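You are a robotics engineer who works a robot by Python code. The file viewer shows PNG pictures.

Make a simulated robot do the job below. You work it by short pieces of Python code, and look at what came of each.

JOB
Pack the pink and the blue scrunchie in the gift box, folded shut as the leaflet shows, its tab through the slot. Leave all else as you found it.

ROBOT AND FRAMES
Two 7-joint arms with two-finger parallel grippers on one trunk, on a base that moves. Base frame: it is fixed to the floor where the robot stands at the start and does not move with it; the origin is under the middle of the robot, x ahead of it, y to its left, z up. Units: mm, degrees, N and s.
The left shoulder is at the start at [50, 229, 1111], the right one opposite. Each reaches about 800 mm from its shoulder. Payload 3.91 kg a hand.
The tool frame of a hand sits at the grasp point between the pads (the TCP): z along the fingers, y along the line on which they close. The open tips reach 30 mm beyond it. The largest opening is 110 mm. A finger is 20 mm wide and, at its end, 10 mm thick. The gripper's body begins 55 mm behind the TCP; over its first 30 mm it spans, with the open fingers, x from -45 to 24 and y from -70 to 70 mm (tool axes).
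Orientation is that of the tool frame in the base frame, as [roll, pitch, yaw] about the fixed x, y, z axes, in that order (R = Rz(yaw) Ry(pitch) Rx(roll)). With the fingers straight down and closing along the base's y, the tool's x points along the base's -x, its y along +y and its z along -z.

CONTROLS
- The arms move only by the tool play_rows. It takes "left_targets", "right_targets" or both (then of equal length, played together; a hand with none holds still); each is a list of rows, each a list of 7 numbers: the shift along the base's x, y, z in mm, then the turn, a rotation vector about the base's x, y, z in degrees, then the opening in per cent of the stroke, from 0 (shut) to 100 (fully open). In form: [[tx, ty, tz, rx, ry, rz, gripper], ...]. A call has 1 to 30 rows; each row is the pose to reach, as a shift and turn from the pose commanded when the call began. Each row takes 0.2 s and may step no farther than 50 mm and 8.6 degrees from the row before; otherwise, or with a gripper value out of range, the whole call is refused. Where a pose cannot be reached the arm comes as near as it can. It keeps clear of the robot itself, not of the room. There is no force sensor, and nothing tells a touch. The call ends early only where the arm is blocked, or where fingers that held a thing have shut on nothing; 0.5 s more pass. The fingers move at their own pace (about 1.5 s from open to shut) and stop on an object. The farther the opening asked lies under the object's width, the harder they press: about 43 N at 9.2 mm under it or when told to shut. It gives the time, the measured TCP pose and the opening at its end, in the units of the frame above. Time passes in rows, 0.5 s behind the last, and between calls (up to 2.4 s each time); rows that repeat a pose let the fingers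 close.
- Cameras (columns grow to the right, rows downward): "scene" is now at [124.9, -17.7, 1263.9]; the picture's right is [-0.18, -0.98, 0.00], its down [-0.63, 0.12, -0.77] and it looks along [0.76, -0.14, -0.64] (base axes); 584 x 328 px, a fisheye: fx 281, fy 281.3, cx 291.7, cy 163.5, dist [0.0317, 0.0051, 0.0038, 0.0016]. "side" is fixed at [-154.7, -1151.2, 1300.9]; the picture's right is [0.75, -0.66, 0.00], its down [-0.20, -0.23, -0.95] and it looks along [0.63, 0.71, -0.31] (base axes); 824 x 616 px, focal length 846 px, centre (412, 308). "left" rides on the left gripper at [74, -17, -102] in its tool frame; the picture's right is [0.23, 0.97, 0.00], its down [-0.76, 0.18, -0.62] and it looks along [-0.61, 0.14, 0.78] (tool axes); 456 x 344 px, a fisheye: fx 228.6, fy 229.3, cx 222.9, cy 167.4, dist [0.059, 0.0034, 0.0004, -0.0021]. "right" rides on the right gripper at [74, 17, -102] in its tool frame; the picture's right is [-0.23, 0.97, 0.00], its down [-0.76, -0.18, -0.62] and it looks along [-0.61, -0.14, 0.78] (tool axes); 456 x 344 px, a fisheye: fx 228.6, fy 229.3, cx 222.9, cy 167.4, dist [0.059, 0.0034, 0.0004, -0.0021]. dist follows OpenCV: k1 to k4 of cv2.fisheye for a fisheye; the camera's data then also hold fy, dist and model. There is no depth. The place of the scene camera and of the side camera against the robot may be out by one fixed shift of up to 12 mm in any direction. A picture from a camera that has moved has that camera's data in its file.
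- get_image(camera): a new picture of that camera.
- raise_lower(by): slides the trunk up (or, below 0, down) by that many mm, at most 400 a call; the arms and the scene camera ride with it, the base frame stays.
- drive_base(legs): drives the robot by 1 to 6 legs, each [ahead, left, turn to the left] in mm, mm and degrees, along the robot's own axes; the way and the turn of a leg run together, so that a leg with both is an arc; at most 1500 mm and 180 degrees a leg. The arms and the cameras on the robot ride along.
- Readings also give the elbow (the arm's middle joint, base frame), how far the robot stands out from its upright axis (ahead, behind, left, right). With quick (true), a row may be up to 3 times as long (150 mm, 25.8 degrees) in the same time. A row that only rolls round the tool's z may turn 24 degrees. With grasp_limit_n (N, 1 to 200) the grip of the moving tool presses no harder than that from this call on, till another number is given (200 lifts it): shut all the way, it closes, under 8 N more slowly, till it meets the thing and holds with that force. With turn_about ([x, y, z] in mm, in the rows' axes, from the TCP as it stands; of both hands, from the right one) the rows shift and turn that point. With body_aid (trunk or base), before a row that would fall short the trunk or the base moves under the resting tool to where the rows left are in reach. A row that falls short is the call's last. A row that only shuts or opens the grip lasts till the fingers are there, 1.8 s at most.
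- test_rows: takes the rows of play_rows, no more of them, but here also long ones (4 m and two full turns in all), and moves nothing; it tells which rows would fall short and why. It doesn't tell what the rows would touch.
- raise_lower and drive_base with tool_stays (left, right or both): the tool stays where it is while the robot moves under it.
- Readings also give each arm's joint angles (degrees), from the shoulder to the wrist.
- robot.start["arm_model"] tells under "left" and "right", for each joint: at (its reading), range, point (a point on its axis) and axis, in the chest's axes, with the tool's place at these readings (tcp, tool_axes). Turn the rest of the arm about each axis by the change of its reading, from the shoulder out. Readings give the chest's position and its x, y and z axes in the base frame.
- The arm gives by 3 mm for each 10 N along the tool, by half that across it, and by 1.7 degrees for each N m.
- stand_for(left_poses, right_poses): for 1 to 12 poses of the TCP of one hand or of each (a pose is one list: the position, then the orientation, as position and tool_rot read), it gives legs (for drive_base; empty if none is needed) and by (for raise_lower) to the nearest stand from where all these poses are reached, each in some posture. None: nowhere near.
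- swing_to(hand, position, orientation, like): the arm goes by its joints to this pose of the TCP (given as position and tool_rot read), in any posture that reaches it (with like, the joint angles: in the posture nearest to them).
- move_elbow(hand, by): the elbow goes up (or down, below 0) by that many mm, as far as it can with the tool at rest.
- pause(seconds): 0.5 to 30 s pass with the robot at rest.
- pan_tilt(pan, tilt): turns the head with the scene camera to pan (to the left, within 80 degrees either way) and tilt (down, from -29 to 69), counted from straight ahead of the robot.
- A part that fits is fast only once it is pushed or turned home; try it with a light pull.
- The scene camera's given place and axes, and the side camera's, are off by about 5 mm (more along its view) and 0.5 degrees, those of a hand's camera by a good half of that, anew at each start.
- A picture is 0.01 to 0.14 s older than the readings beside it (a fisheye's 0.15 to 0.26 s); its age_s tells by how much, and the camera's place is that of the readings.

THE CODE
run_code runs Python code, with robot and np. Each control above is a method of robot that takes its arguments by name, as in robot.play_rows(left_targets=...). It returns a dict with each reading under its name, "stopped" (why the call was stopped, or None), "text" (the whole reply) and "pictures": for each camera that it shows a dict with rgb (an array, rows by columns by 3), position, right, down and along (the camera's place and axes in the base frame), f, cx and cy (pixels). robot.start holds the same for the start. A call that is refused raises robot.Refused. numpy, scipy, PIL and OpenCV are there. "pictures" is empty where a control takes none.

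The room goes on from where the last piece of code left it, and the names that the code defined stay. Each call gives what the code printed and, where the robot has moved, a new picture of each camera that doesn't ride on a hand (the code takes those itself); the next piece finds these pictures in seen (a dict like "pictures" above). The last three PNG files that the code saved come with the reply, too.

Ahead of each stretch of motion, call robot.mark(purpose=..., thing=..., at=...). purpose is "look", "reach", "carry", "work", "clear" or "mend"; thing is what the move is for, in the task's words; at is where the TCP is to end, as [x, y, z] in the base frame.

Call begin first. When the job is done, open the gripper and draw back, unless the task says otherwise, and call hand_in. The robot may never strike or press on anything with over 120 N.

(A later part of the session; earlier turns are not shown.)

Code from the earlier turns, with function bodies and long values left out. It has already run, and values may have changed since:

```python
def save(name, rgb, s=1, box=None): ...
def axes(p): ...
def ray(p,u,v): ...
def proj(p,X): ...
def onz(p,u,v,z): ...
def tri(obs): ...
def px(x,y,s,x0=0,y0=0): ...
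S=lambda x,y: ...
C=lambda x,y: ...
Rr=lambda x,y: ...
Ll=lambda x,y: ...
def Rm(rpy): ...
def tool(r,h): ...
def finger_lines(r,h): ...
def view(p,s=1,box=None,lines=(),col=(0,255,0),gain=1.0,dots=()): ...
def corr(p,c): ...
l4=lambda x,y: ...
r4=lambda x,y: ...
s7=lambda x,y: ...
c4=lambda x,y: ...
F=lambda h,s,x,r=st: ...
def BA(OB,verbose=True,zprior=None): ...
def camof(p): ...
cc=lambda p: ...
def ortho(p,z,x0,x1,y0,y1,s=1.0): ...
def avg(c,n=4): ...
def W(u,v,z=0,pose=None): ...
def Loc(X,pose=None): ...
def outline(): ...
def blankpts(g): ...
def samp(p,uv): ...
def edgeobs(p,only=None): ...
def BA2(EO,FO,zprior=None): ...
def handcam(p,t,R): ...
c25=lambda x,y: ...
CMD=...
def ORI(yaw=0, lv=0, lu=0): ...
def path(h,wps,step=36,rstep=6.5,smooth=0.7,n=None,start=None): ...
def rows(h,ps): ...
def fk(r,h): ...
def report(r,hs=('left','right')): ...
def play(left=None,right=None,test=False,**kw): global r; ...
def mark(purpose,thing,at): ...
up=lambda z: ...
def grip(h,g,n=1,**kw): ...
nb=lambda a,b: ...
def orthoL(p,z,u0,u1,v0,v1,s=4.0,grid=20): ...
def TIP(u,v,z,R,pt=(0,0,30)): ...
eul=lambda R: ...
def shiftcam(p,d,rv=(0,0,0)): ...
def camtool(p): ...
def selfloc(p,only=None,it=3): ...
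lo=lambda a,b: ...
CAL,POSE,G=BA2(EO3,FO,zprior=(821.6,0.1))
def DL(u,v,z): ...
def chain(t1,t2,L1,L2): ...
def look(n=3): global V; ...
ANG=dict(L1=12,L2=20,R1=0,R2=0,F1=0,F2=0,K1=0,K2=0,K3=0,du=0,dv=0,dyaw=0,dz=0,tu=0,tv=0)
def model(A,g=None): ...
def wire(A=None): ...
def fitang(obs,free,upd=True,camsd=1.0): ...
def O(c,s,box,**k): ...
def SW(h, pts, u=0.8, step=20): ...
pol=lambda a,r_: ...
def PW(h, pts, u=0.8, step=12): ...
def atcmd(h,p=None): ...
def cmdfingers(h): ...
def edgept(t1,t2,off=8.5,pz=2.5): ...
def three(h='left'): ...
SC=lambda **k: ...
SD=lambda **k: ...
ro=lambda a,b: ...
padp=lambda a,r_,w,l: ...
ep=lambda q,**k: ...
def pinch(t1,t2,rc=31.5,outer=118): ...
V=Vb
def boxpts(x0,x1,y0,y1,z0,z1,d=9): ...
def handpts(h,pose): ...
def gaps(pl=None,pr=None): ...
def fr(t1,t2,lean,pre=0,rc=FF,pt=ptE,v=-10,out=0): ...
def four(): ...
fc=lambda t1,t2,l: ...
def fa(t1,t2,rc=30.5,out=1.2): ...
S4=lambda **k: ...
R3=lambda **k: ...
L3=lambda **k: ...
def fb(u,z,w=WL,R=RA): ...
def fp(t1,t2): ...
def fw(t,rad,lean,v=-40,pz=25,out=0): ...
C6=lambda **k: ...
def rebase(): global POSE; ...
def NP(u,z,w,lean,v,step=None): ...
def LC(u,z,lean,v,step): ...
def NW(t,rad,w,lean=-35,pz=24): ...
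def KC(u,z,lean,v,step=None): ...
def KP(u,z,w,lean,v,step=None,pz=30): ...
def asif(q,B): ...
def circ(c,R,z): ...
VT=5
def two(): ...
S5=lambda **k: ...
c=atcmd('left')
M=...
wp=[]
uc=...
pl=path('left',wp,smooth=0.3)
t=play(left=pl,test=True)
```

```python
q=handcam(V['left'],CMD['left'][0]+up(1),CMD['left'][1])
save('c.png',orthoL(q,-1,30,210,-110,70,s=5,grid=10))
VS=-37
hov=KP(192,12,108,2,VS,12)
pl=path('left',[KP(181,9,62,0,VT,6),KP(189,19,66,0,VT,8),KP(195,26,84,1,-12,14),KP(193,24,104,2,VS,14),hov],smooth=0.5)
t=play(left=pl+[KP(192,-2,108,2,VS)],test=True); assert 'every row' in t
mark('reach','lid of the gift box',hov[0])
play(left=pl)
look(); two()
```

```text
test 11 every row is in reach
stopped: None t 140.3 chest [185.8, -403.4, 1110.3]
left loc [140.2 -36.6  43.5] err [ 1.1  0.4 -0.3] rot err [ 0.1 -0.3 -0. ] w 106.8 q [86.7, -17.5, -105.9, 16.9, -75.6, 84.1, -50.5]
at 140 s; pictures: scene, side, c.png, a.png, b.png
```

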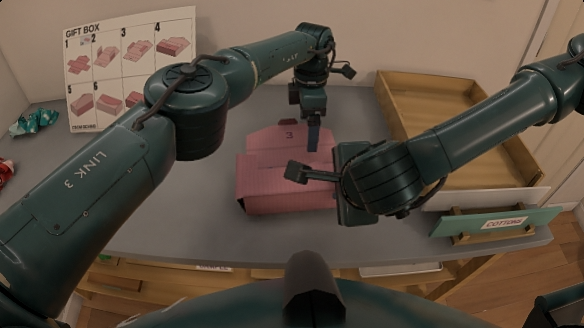

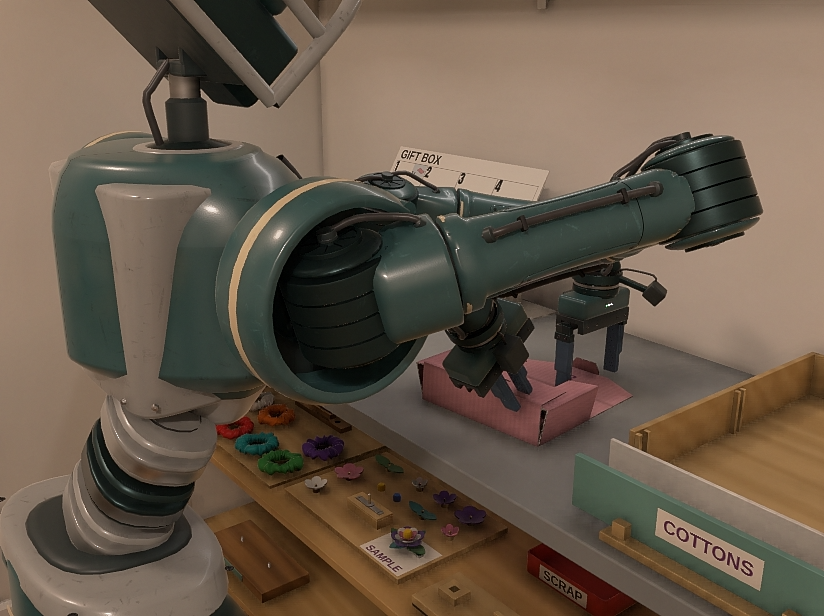

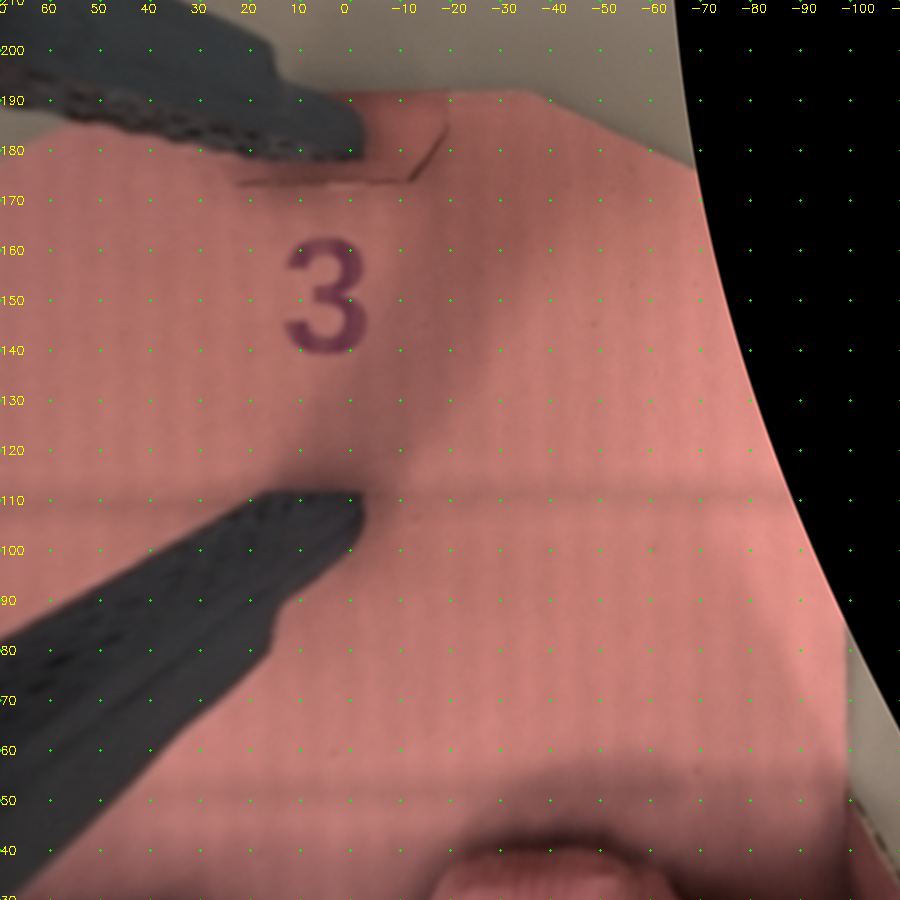

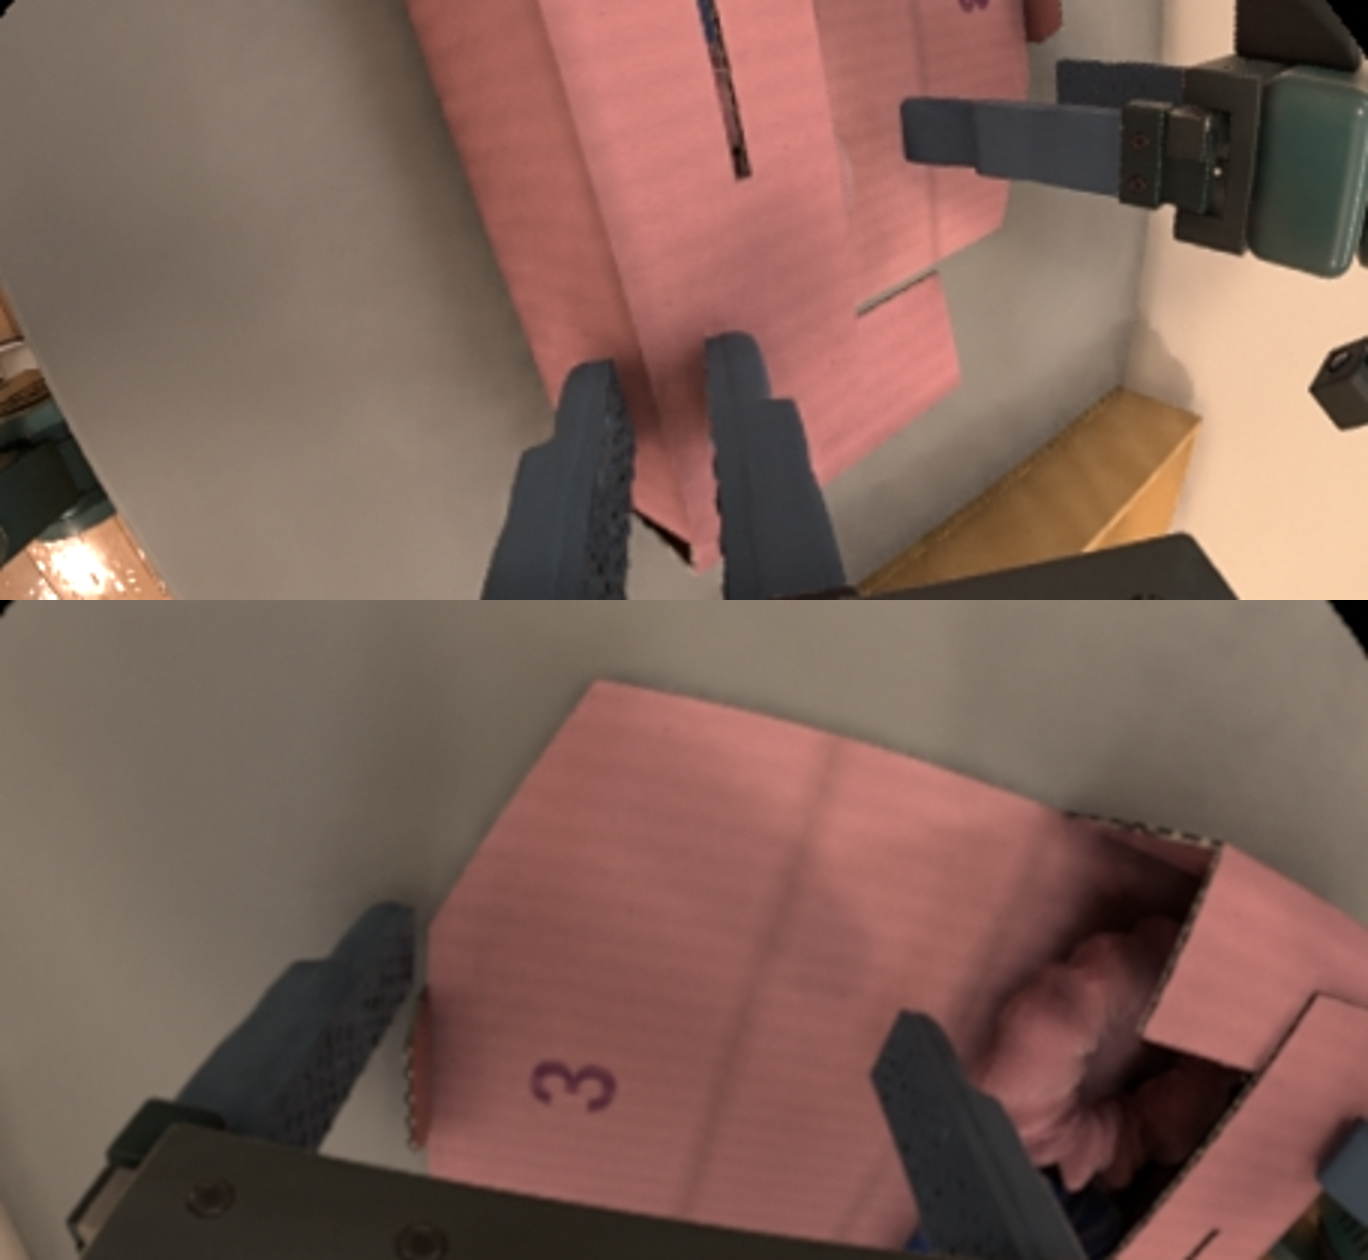

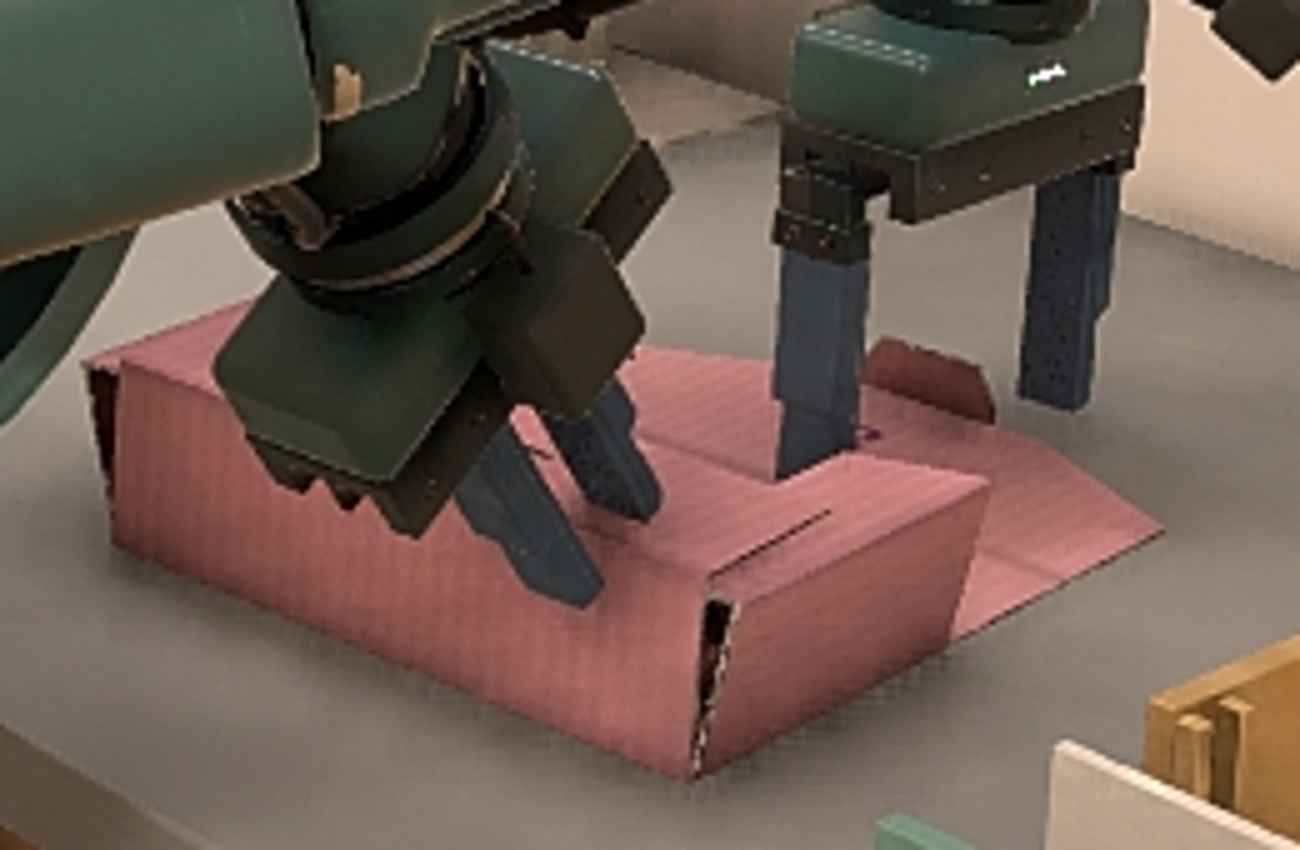

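```python
G.update(hk=58.6,k1=48.3,k2=80.4,tl=18.0,kw=39.5)
ANG.update(K2=1,K3=78)
obs=S5(B_nL=(112,545),B_nR=(695,779),F1L=(119,362),F1R=(708,577),F2R=(832,511),R1n=(741,603),R1f=(991,484),B_fR=(950,641),L1n=(83,359),K2R=(1166,531),T1R=(979,361),T1L=(885,337),K3R=(1043,435))\
 +R3(SR=(742,177),K2R=(1003,225),K3R=(1029,72),T1R=(1059,26))\
 +L3(T1R=(409,433),T1L=(411,546),K3R=(431,327),K2R=(596,81),K1R=(835,136),B_fR=(1068,214),R1f=(1222,243))
fitang(obs,['L1','R1','F1','F2','K1','K2','K3','du','dv','dyaw','dz'])
c=atcmd('left')
for z in (-1,1):
    print(z,{k:np.round(Loc(onz(c,*px(*xy,3,0,0),POSE[2]+z)),1) for k,xy in dict(K3R=(431,327),T0R=(428,388),K2R=(596,81),K1R=(835,136),B=(1068,214)).items()})
print([np.round(Loc(onz(c,*px(*xy,3,0,0),POSE[2]+12)),1) for xy in [(415,307),(413,382)]])
save('a.png',view(c,8,(100,70,200,200),cmdfingers('left'),gain=1.5))
save('c.png',orthoL(handcam(V['left'],*CMD['left'][:2]),-1,30,210,-110,50,s=5,grid=10))
```

```text
{'L1': 75.1, 'R1': 77.5, 'F1': 93.1, 'F2': 89.3, 'K1': 4.0, 'K2': -7.8, 'K3': 93.6, 'du': -0.2, 'dv': 1.5, 'dyaw': 0.9, 'dz': -1.4} res px [1.1 0.3 0.7 0.1 0.1 0.2 1.  1.5 0.1 0.8 1.2 0.3 1.8 0.3 0.4 1.  1.2 3.8 0.4 0.8 1.9 0.2 2.8 0.3] cam [-0.2  0.5 -0.4 -0.5 -0.5 -0.2  0.9 -0.   0.6]
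-1 {'K3R': array([192.2, -35.9,  -1. ]), 'T0R': array([192.3, -19.2,  -1. ]), 'K2R': array([163.7, -96.4,  -1. ]), 'K1R': array([113.9, -97.2,  -1. ]), 'B': array([ 53.7, -98.7,  -1. ])}
1 {'K3R': array([191.7, -36.9,   1. ]), 'T0R': array([191.8, -20.4,   1. ]), 'K2R': array([163.6, -96.6,   1. ]), 'K1R': array([114.5, -97.3,   1. ]), 'B': array([ 55.1, -98.8,   1. ])}
[array([192.8, -46.6,  12. ]), array([192.7, -28.2,  12. ])]
at 140 s; pictures: a.png, c.png
```

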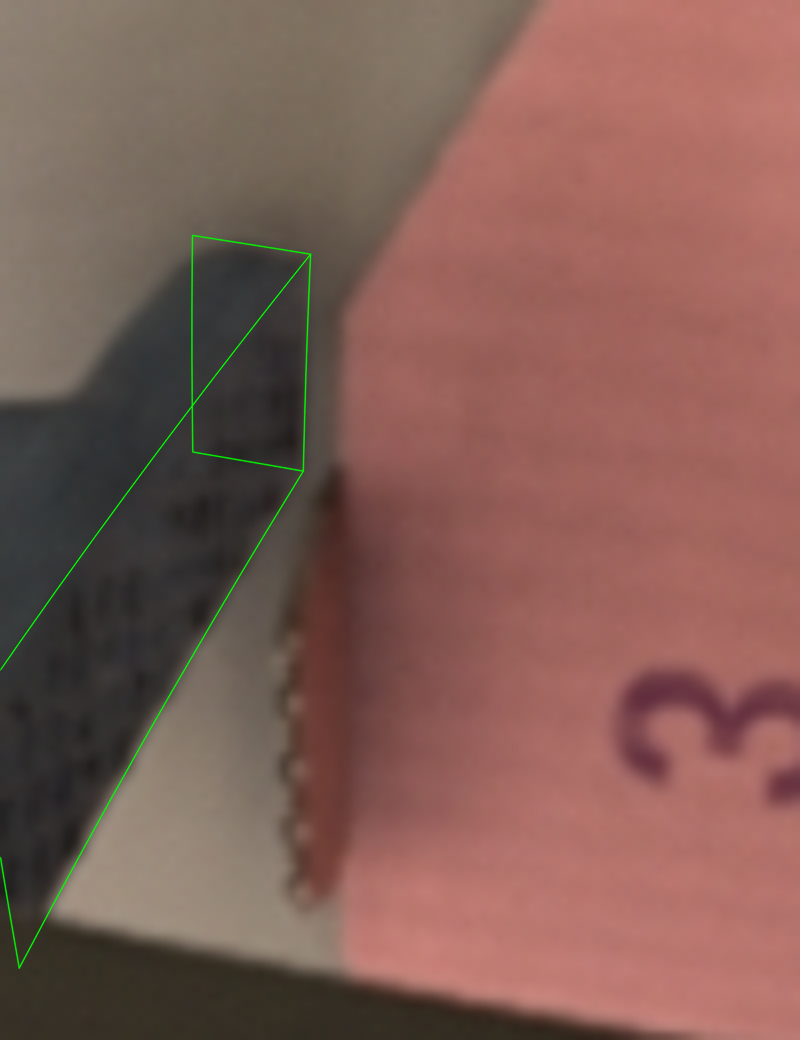

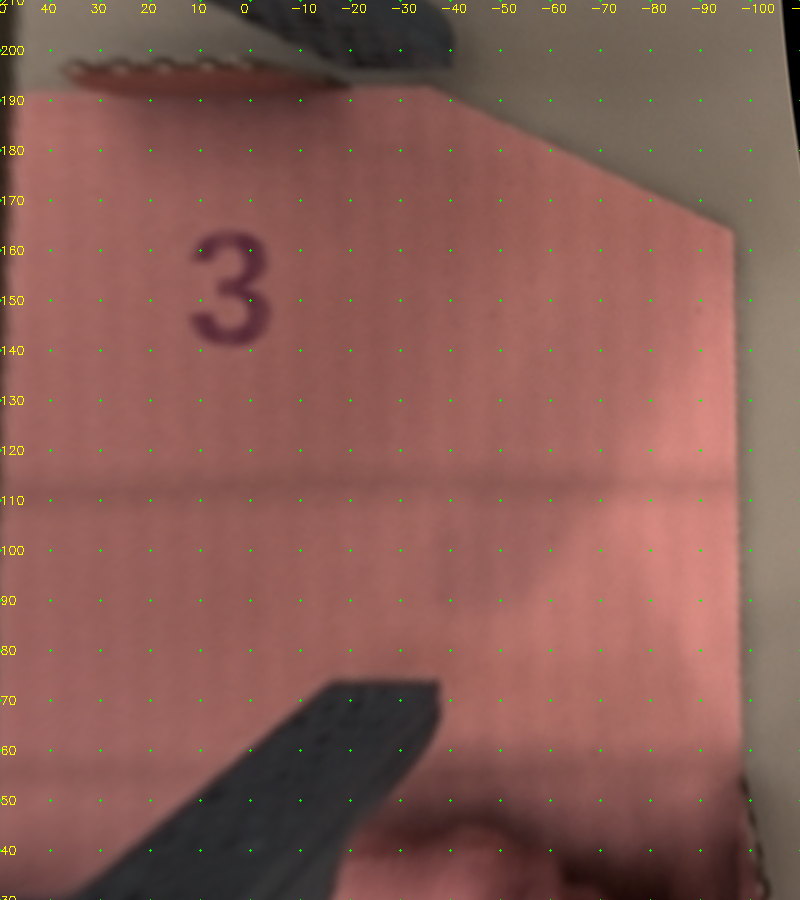

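```python
VS=-33; HK2=np.array([112.1,-1.7])
def arcK2(th,bias,w=108,lean=1.8,step=9):
    a=np.radians(th); P=HK2+(79.4-bias)*np.array([np.cos(a),np.sin(a)])+np.array([np.sin(a),-np.cos(a)])-[0,1]
    return KP(P[0],P[1],w,lean,VS,step)
pa=path('left',[KP(194,6,108,1.8,VS,5),KP(194,-2.9,108,1.8,VS,5)],smooth=0.4)
pb=path('left',[KP(188.0,-3.0,108,1.8,VS,2.5)],smooth=0.3,start=pa[-1])
pc=path('left',[arcK2(4,3.7,step=3),arcK2(10,3.7,step=4),arcK2(20,3.2,step=6)]+[arcK2(t,2.6) for t in (30,40,50,60,70,78)],smooth=0.3,start=pb[-1])
pl=pa+pb+pc; gaps(pl=pl[-6:])
t=play(left=pl,test=True); assert 'every row' in t
mark('work','lid of the gift box',pl[-1][0])
play(left=pl)
look(); two()
```

```text
gaps [71, 65, 58, 51, 45, 42]
test 25 every row is in reach
stopped: None t 145.6 chest [185.8, -403.4, 1110.3]
left loc [ 75.1 -32.9 104.7] err [-0.9  0.1  0.8] rot err [ 0.1 -0.2 -0. ] w 106.8 q [97.9, -0.7, -103.5, 58.7, -74.7, 83.5, -27.0]
at 146 s; pictures: scene, side, a.png, b.png
```

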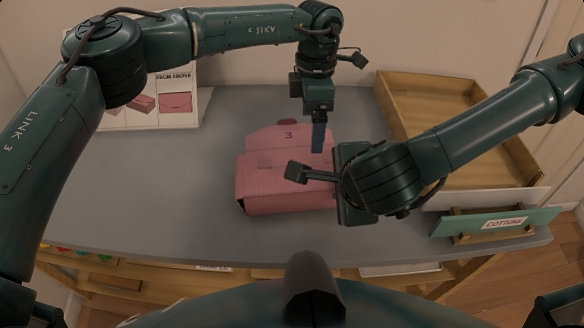

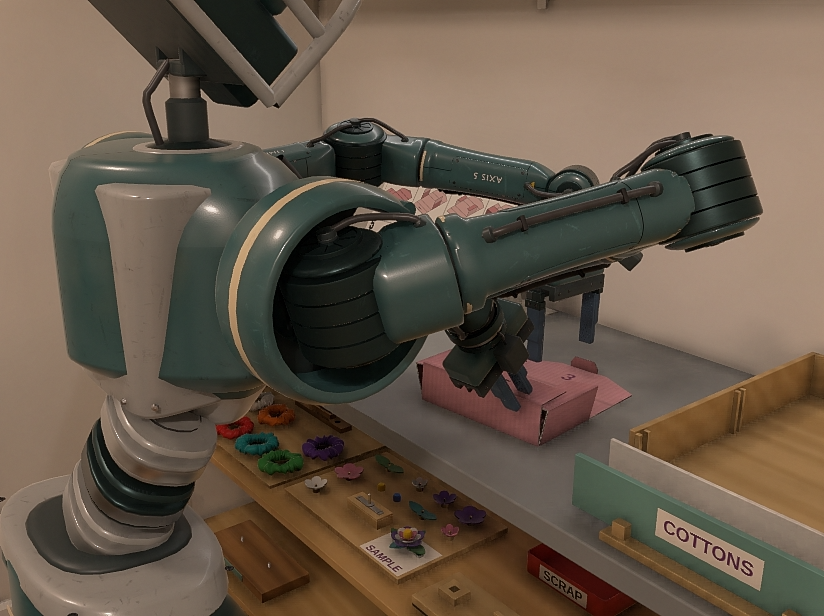

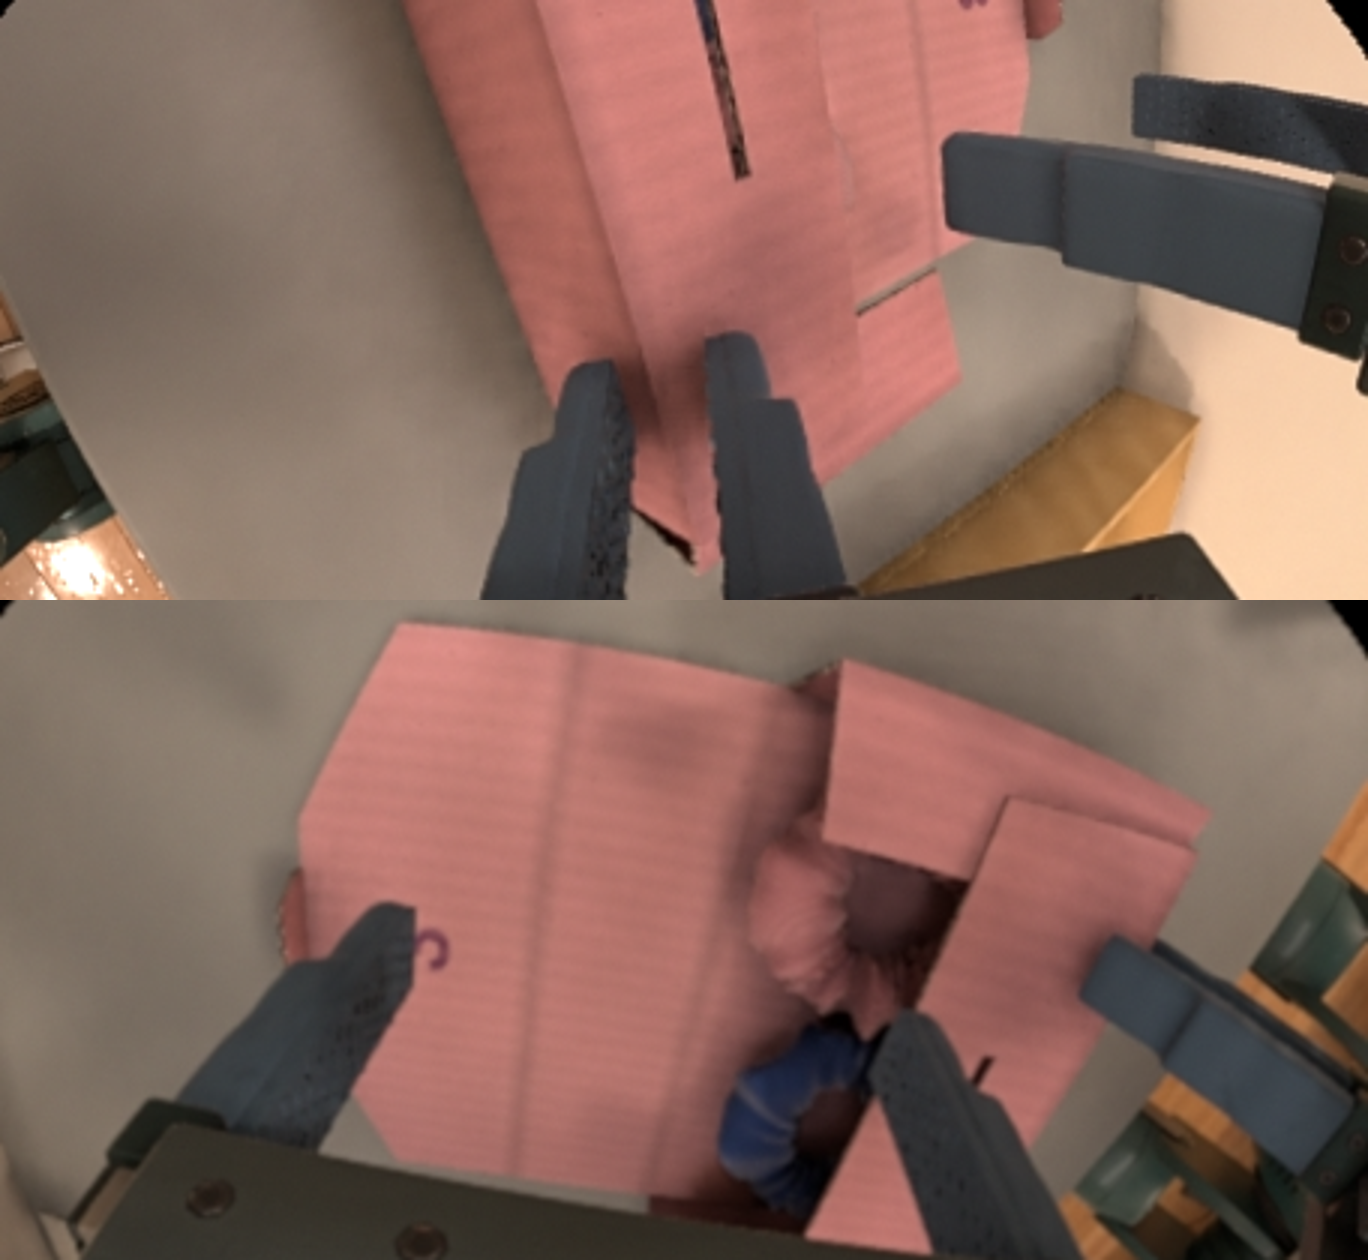

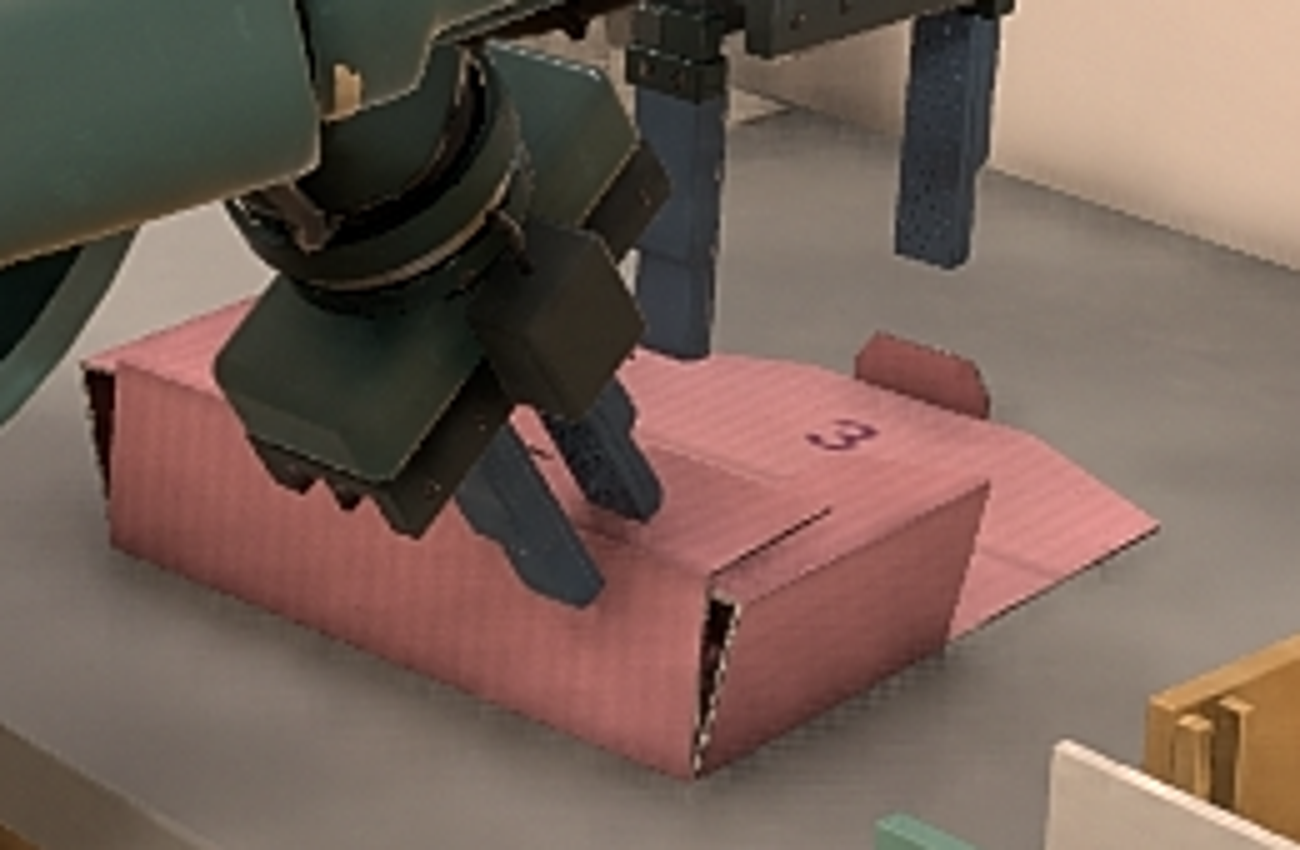

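```python
VS=-31
hov=KP(193,7,108,1.8,VS,14)
pl=path('left',[KP(180,42,108,1.8,VS,25),KP(192,22,108,1.8,VS,18),hov],smooth=0.5)
mark('mend','lid of the gift box',hov[0])
play(left=pl)
look(); two()
save('c.png',orthoL(handcam(V['left'],*CMD['left'][:2]),1,30,210,-110,50,s=5,grid=10))
```

```text
stopped: None t 147.3 chest [185.8, -403.5, 1110.3]
left loc [139.8 -31.5  39.2] err [-0.2 -0.5  0.5] rot err [0.1 0.  0.1] w 106.8 q [86.3, -16.1, -105.2, 18.6, -76.6, 83.6, -50.2]
at 147 s; pictures: scene, side, a.png, b.png, c.png
```

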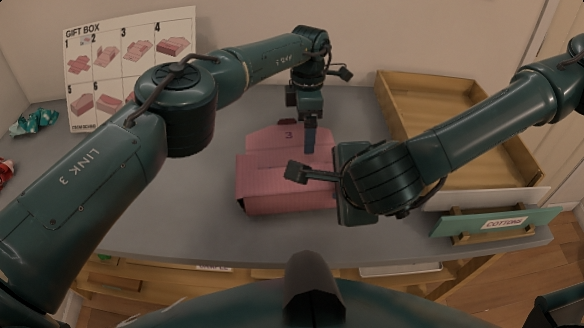

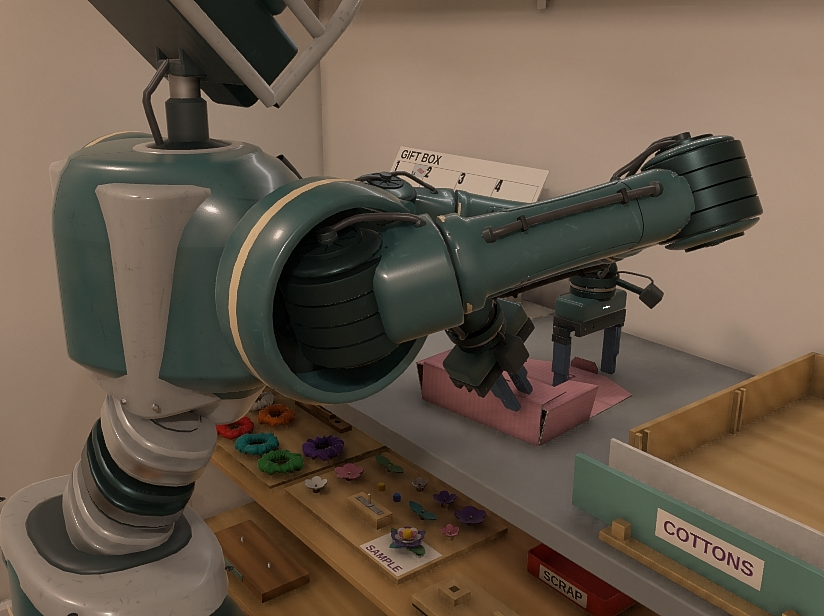

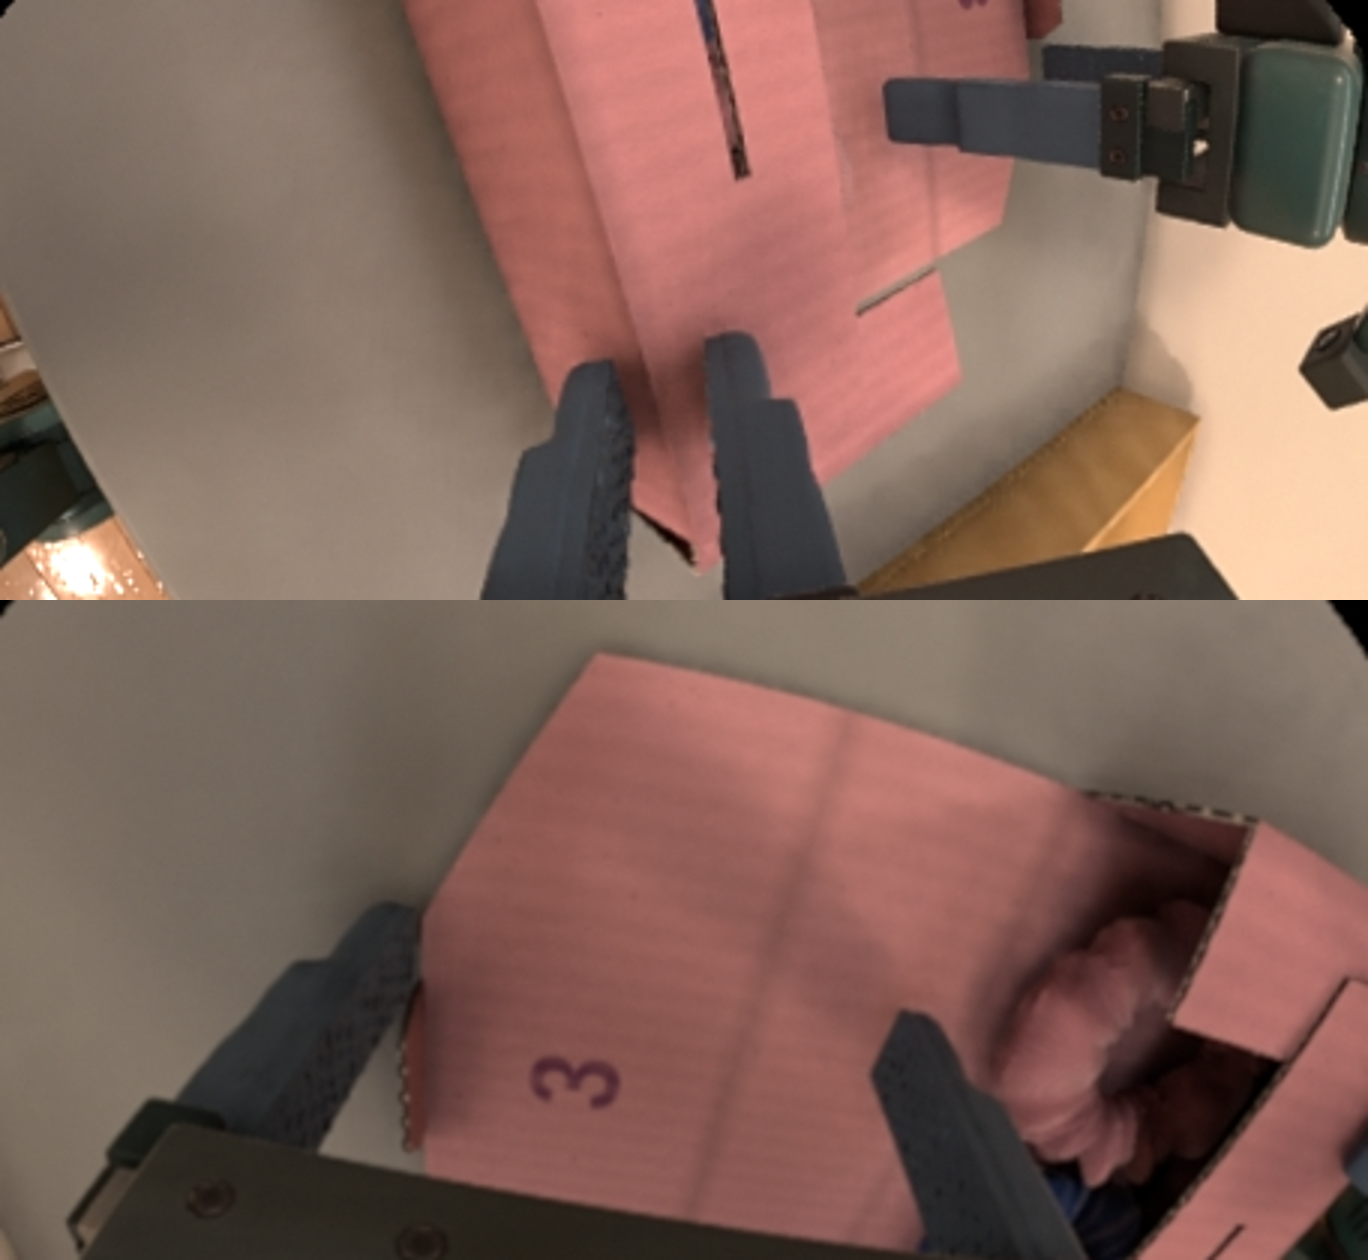

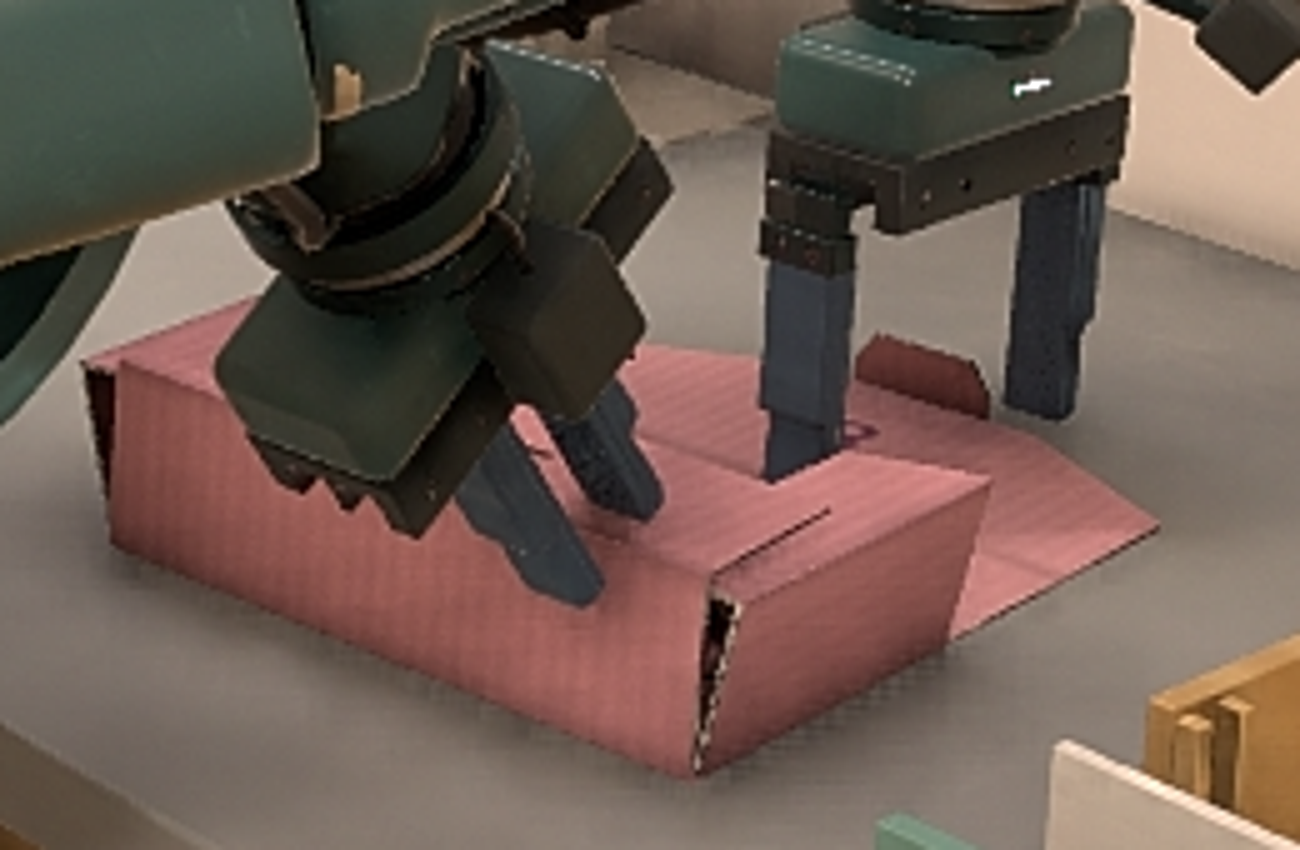

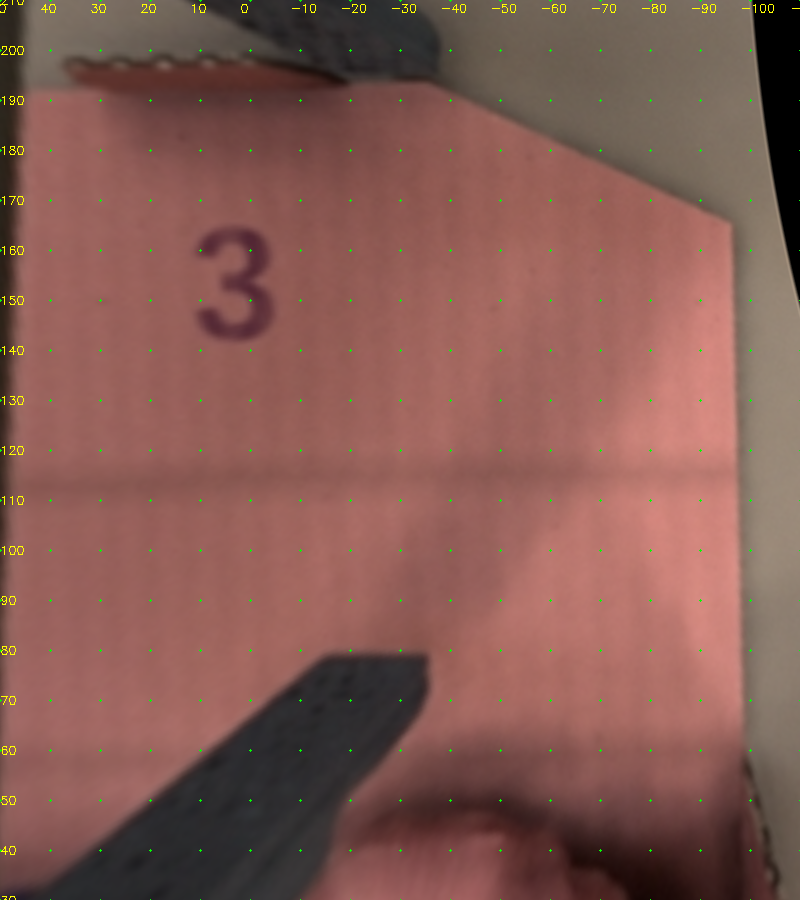

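```python
pa=path('left',[KP(195.3,3,108,1.8,VS,4),KP(195.3,-4.2,108,1.8,VS,4)],smooth=0.3)
pb=path('left',[KP(188.3,-4.3,108,1.8,VS,2.5)],smooth=0.3,start=pa[-1])
pc=path('left',[KP(187.0,-1,108,1.8,VS,2.2),KP(185.8,6,108,1.8,VS,3.5),KP(184,15,108,1.8,VS,4.5)],smooth=0.3,start=pb[-1])
pl=pa+pb+pc
t=play(left=pl,test=True); assert 'every row' in t
mark('work','lid of the gift box',pl[-1][0])
play(left=pl)
look(); two()
save('c.png',view(V['left'],8,(100,70,200,200),gain=1.5))
```

```text
test 17 every row is in reach
stopped: None t 151.0 chest [188.0, -402.3, 1110.8]
left loc [135.8 -29.7  47.8] err [4.9 1.3 1.1] rot err [ 0.2 -1.1  0.4] w 108.1 q [88.8, -10.8, -105.2, 30.4, -77.2, 82.2, -43.8]
at 151 s; pictures: scene, side, a.png, b.png, c.png
```

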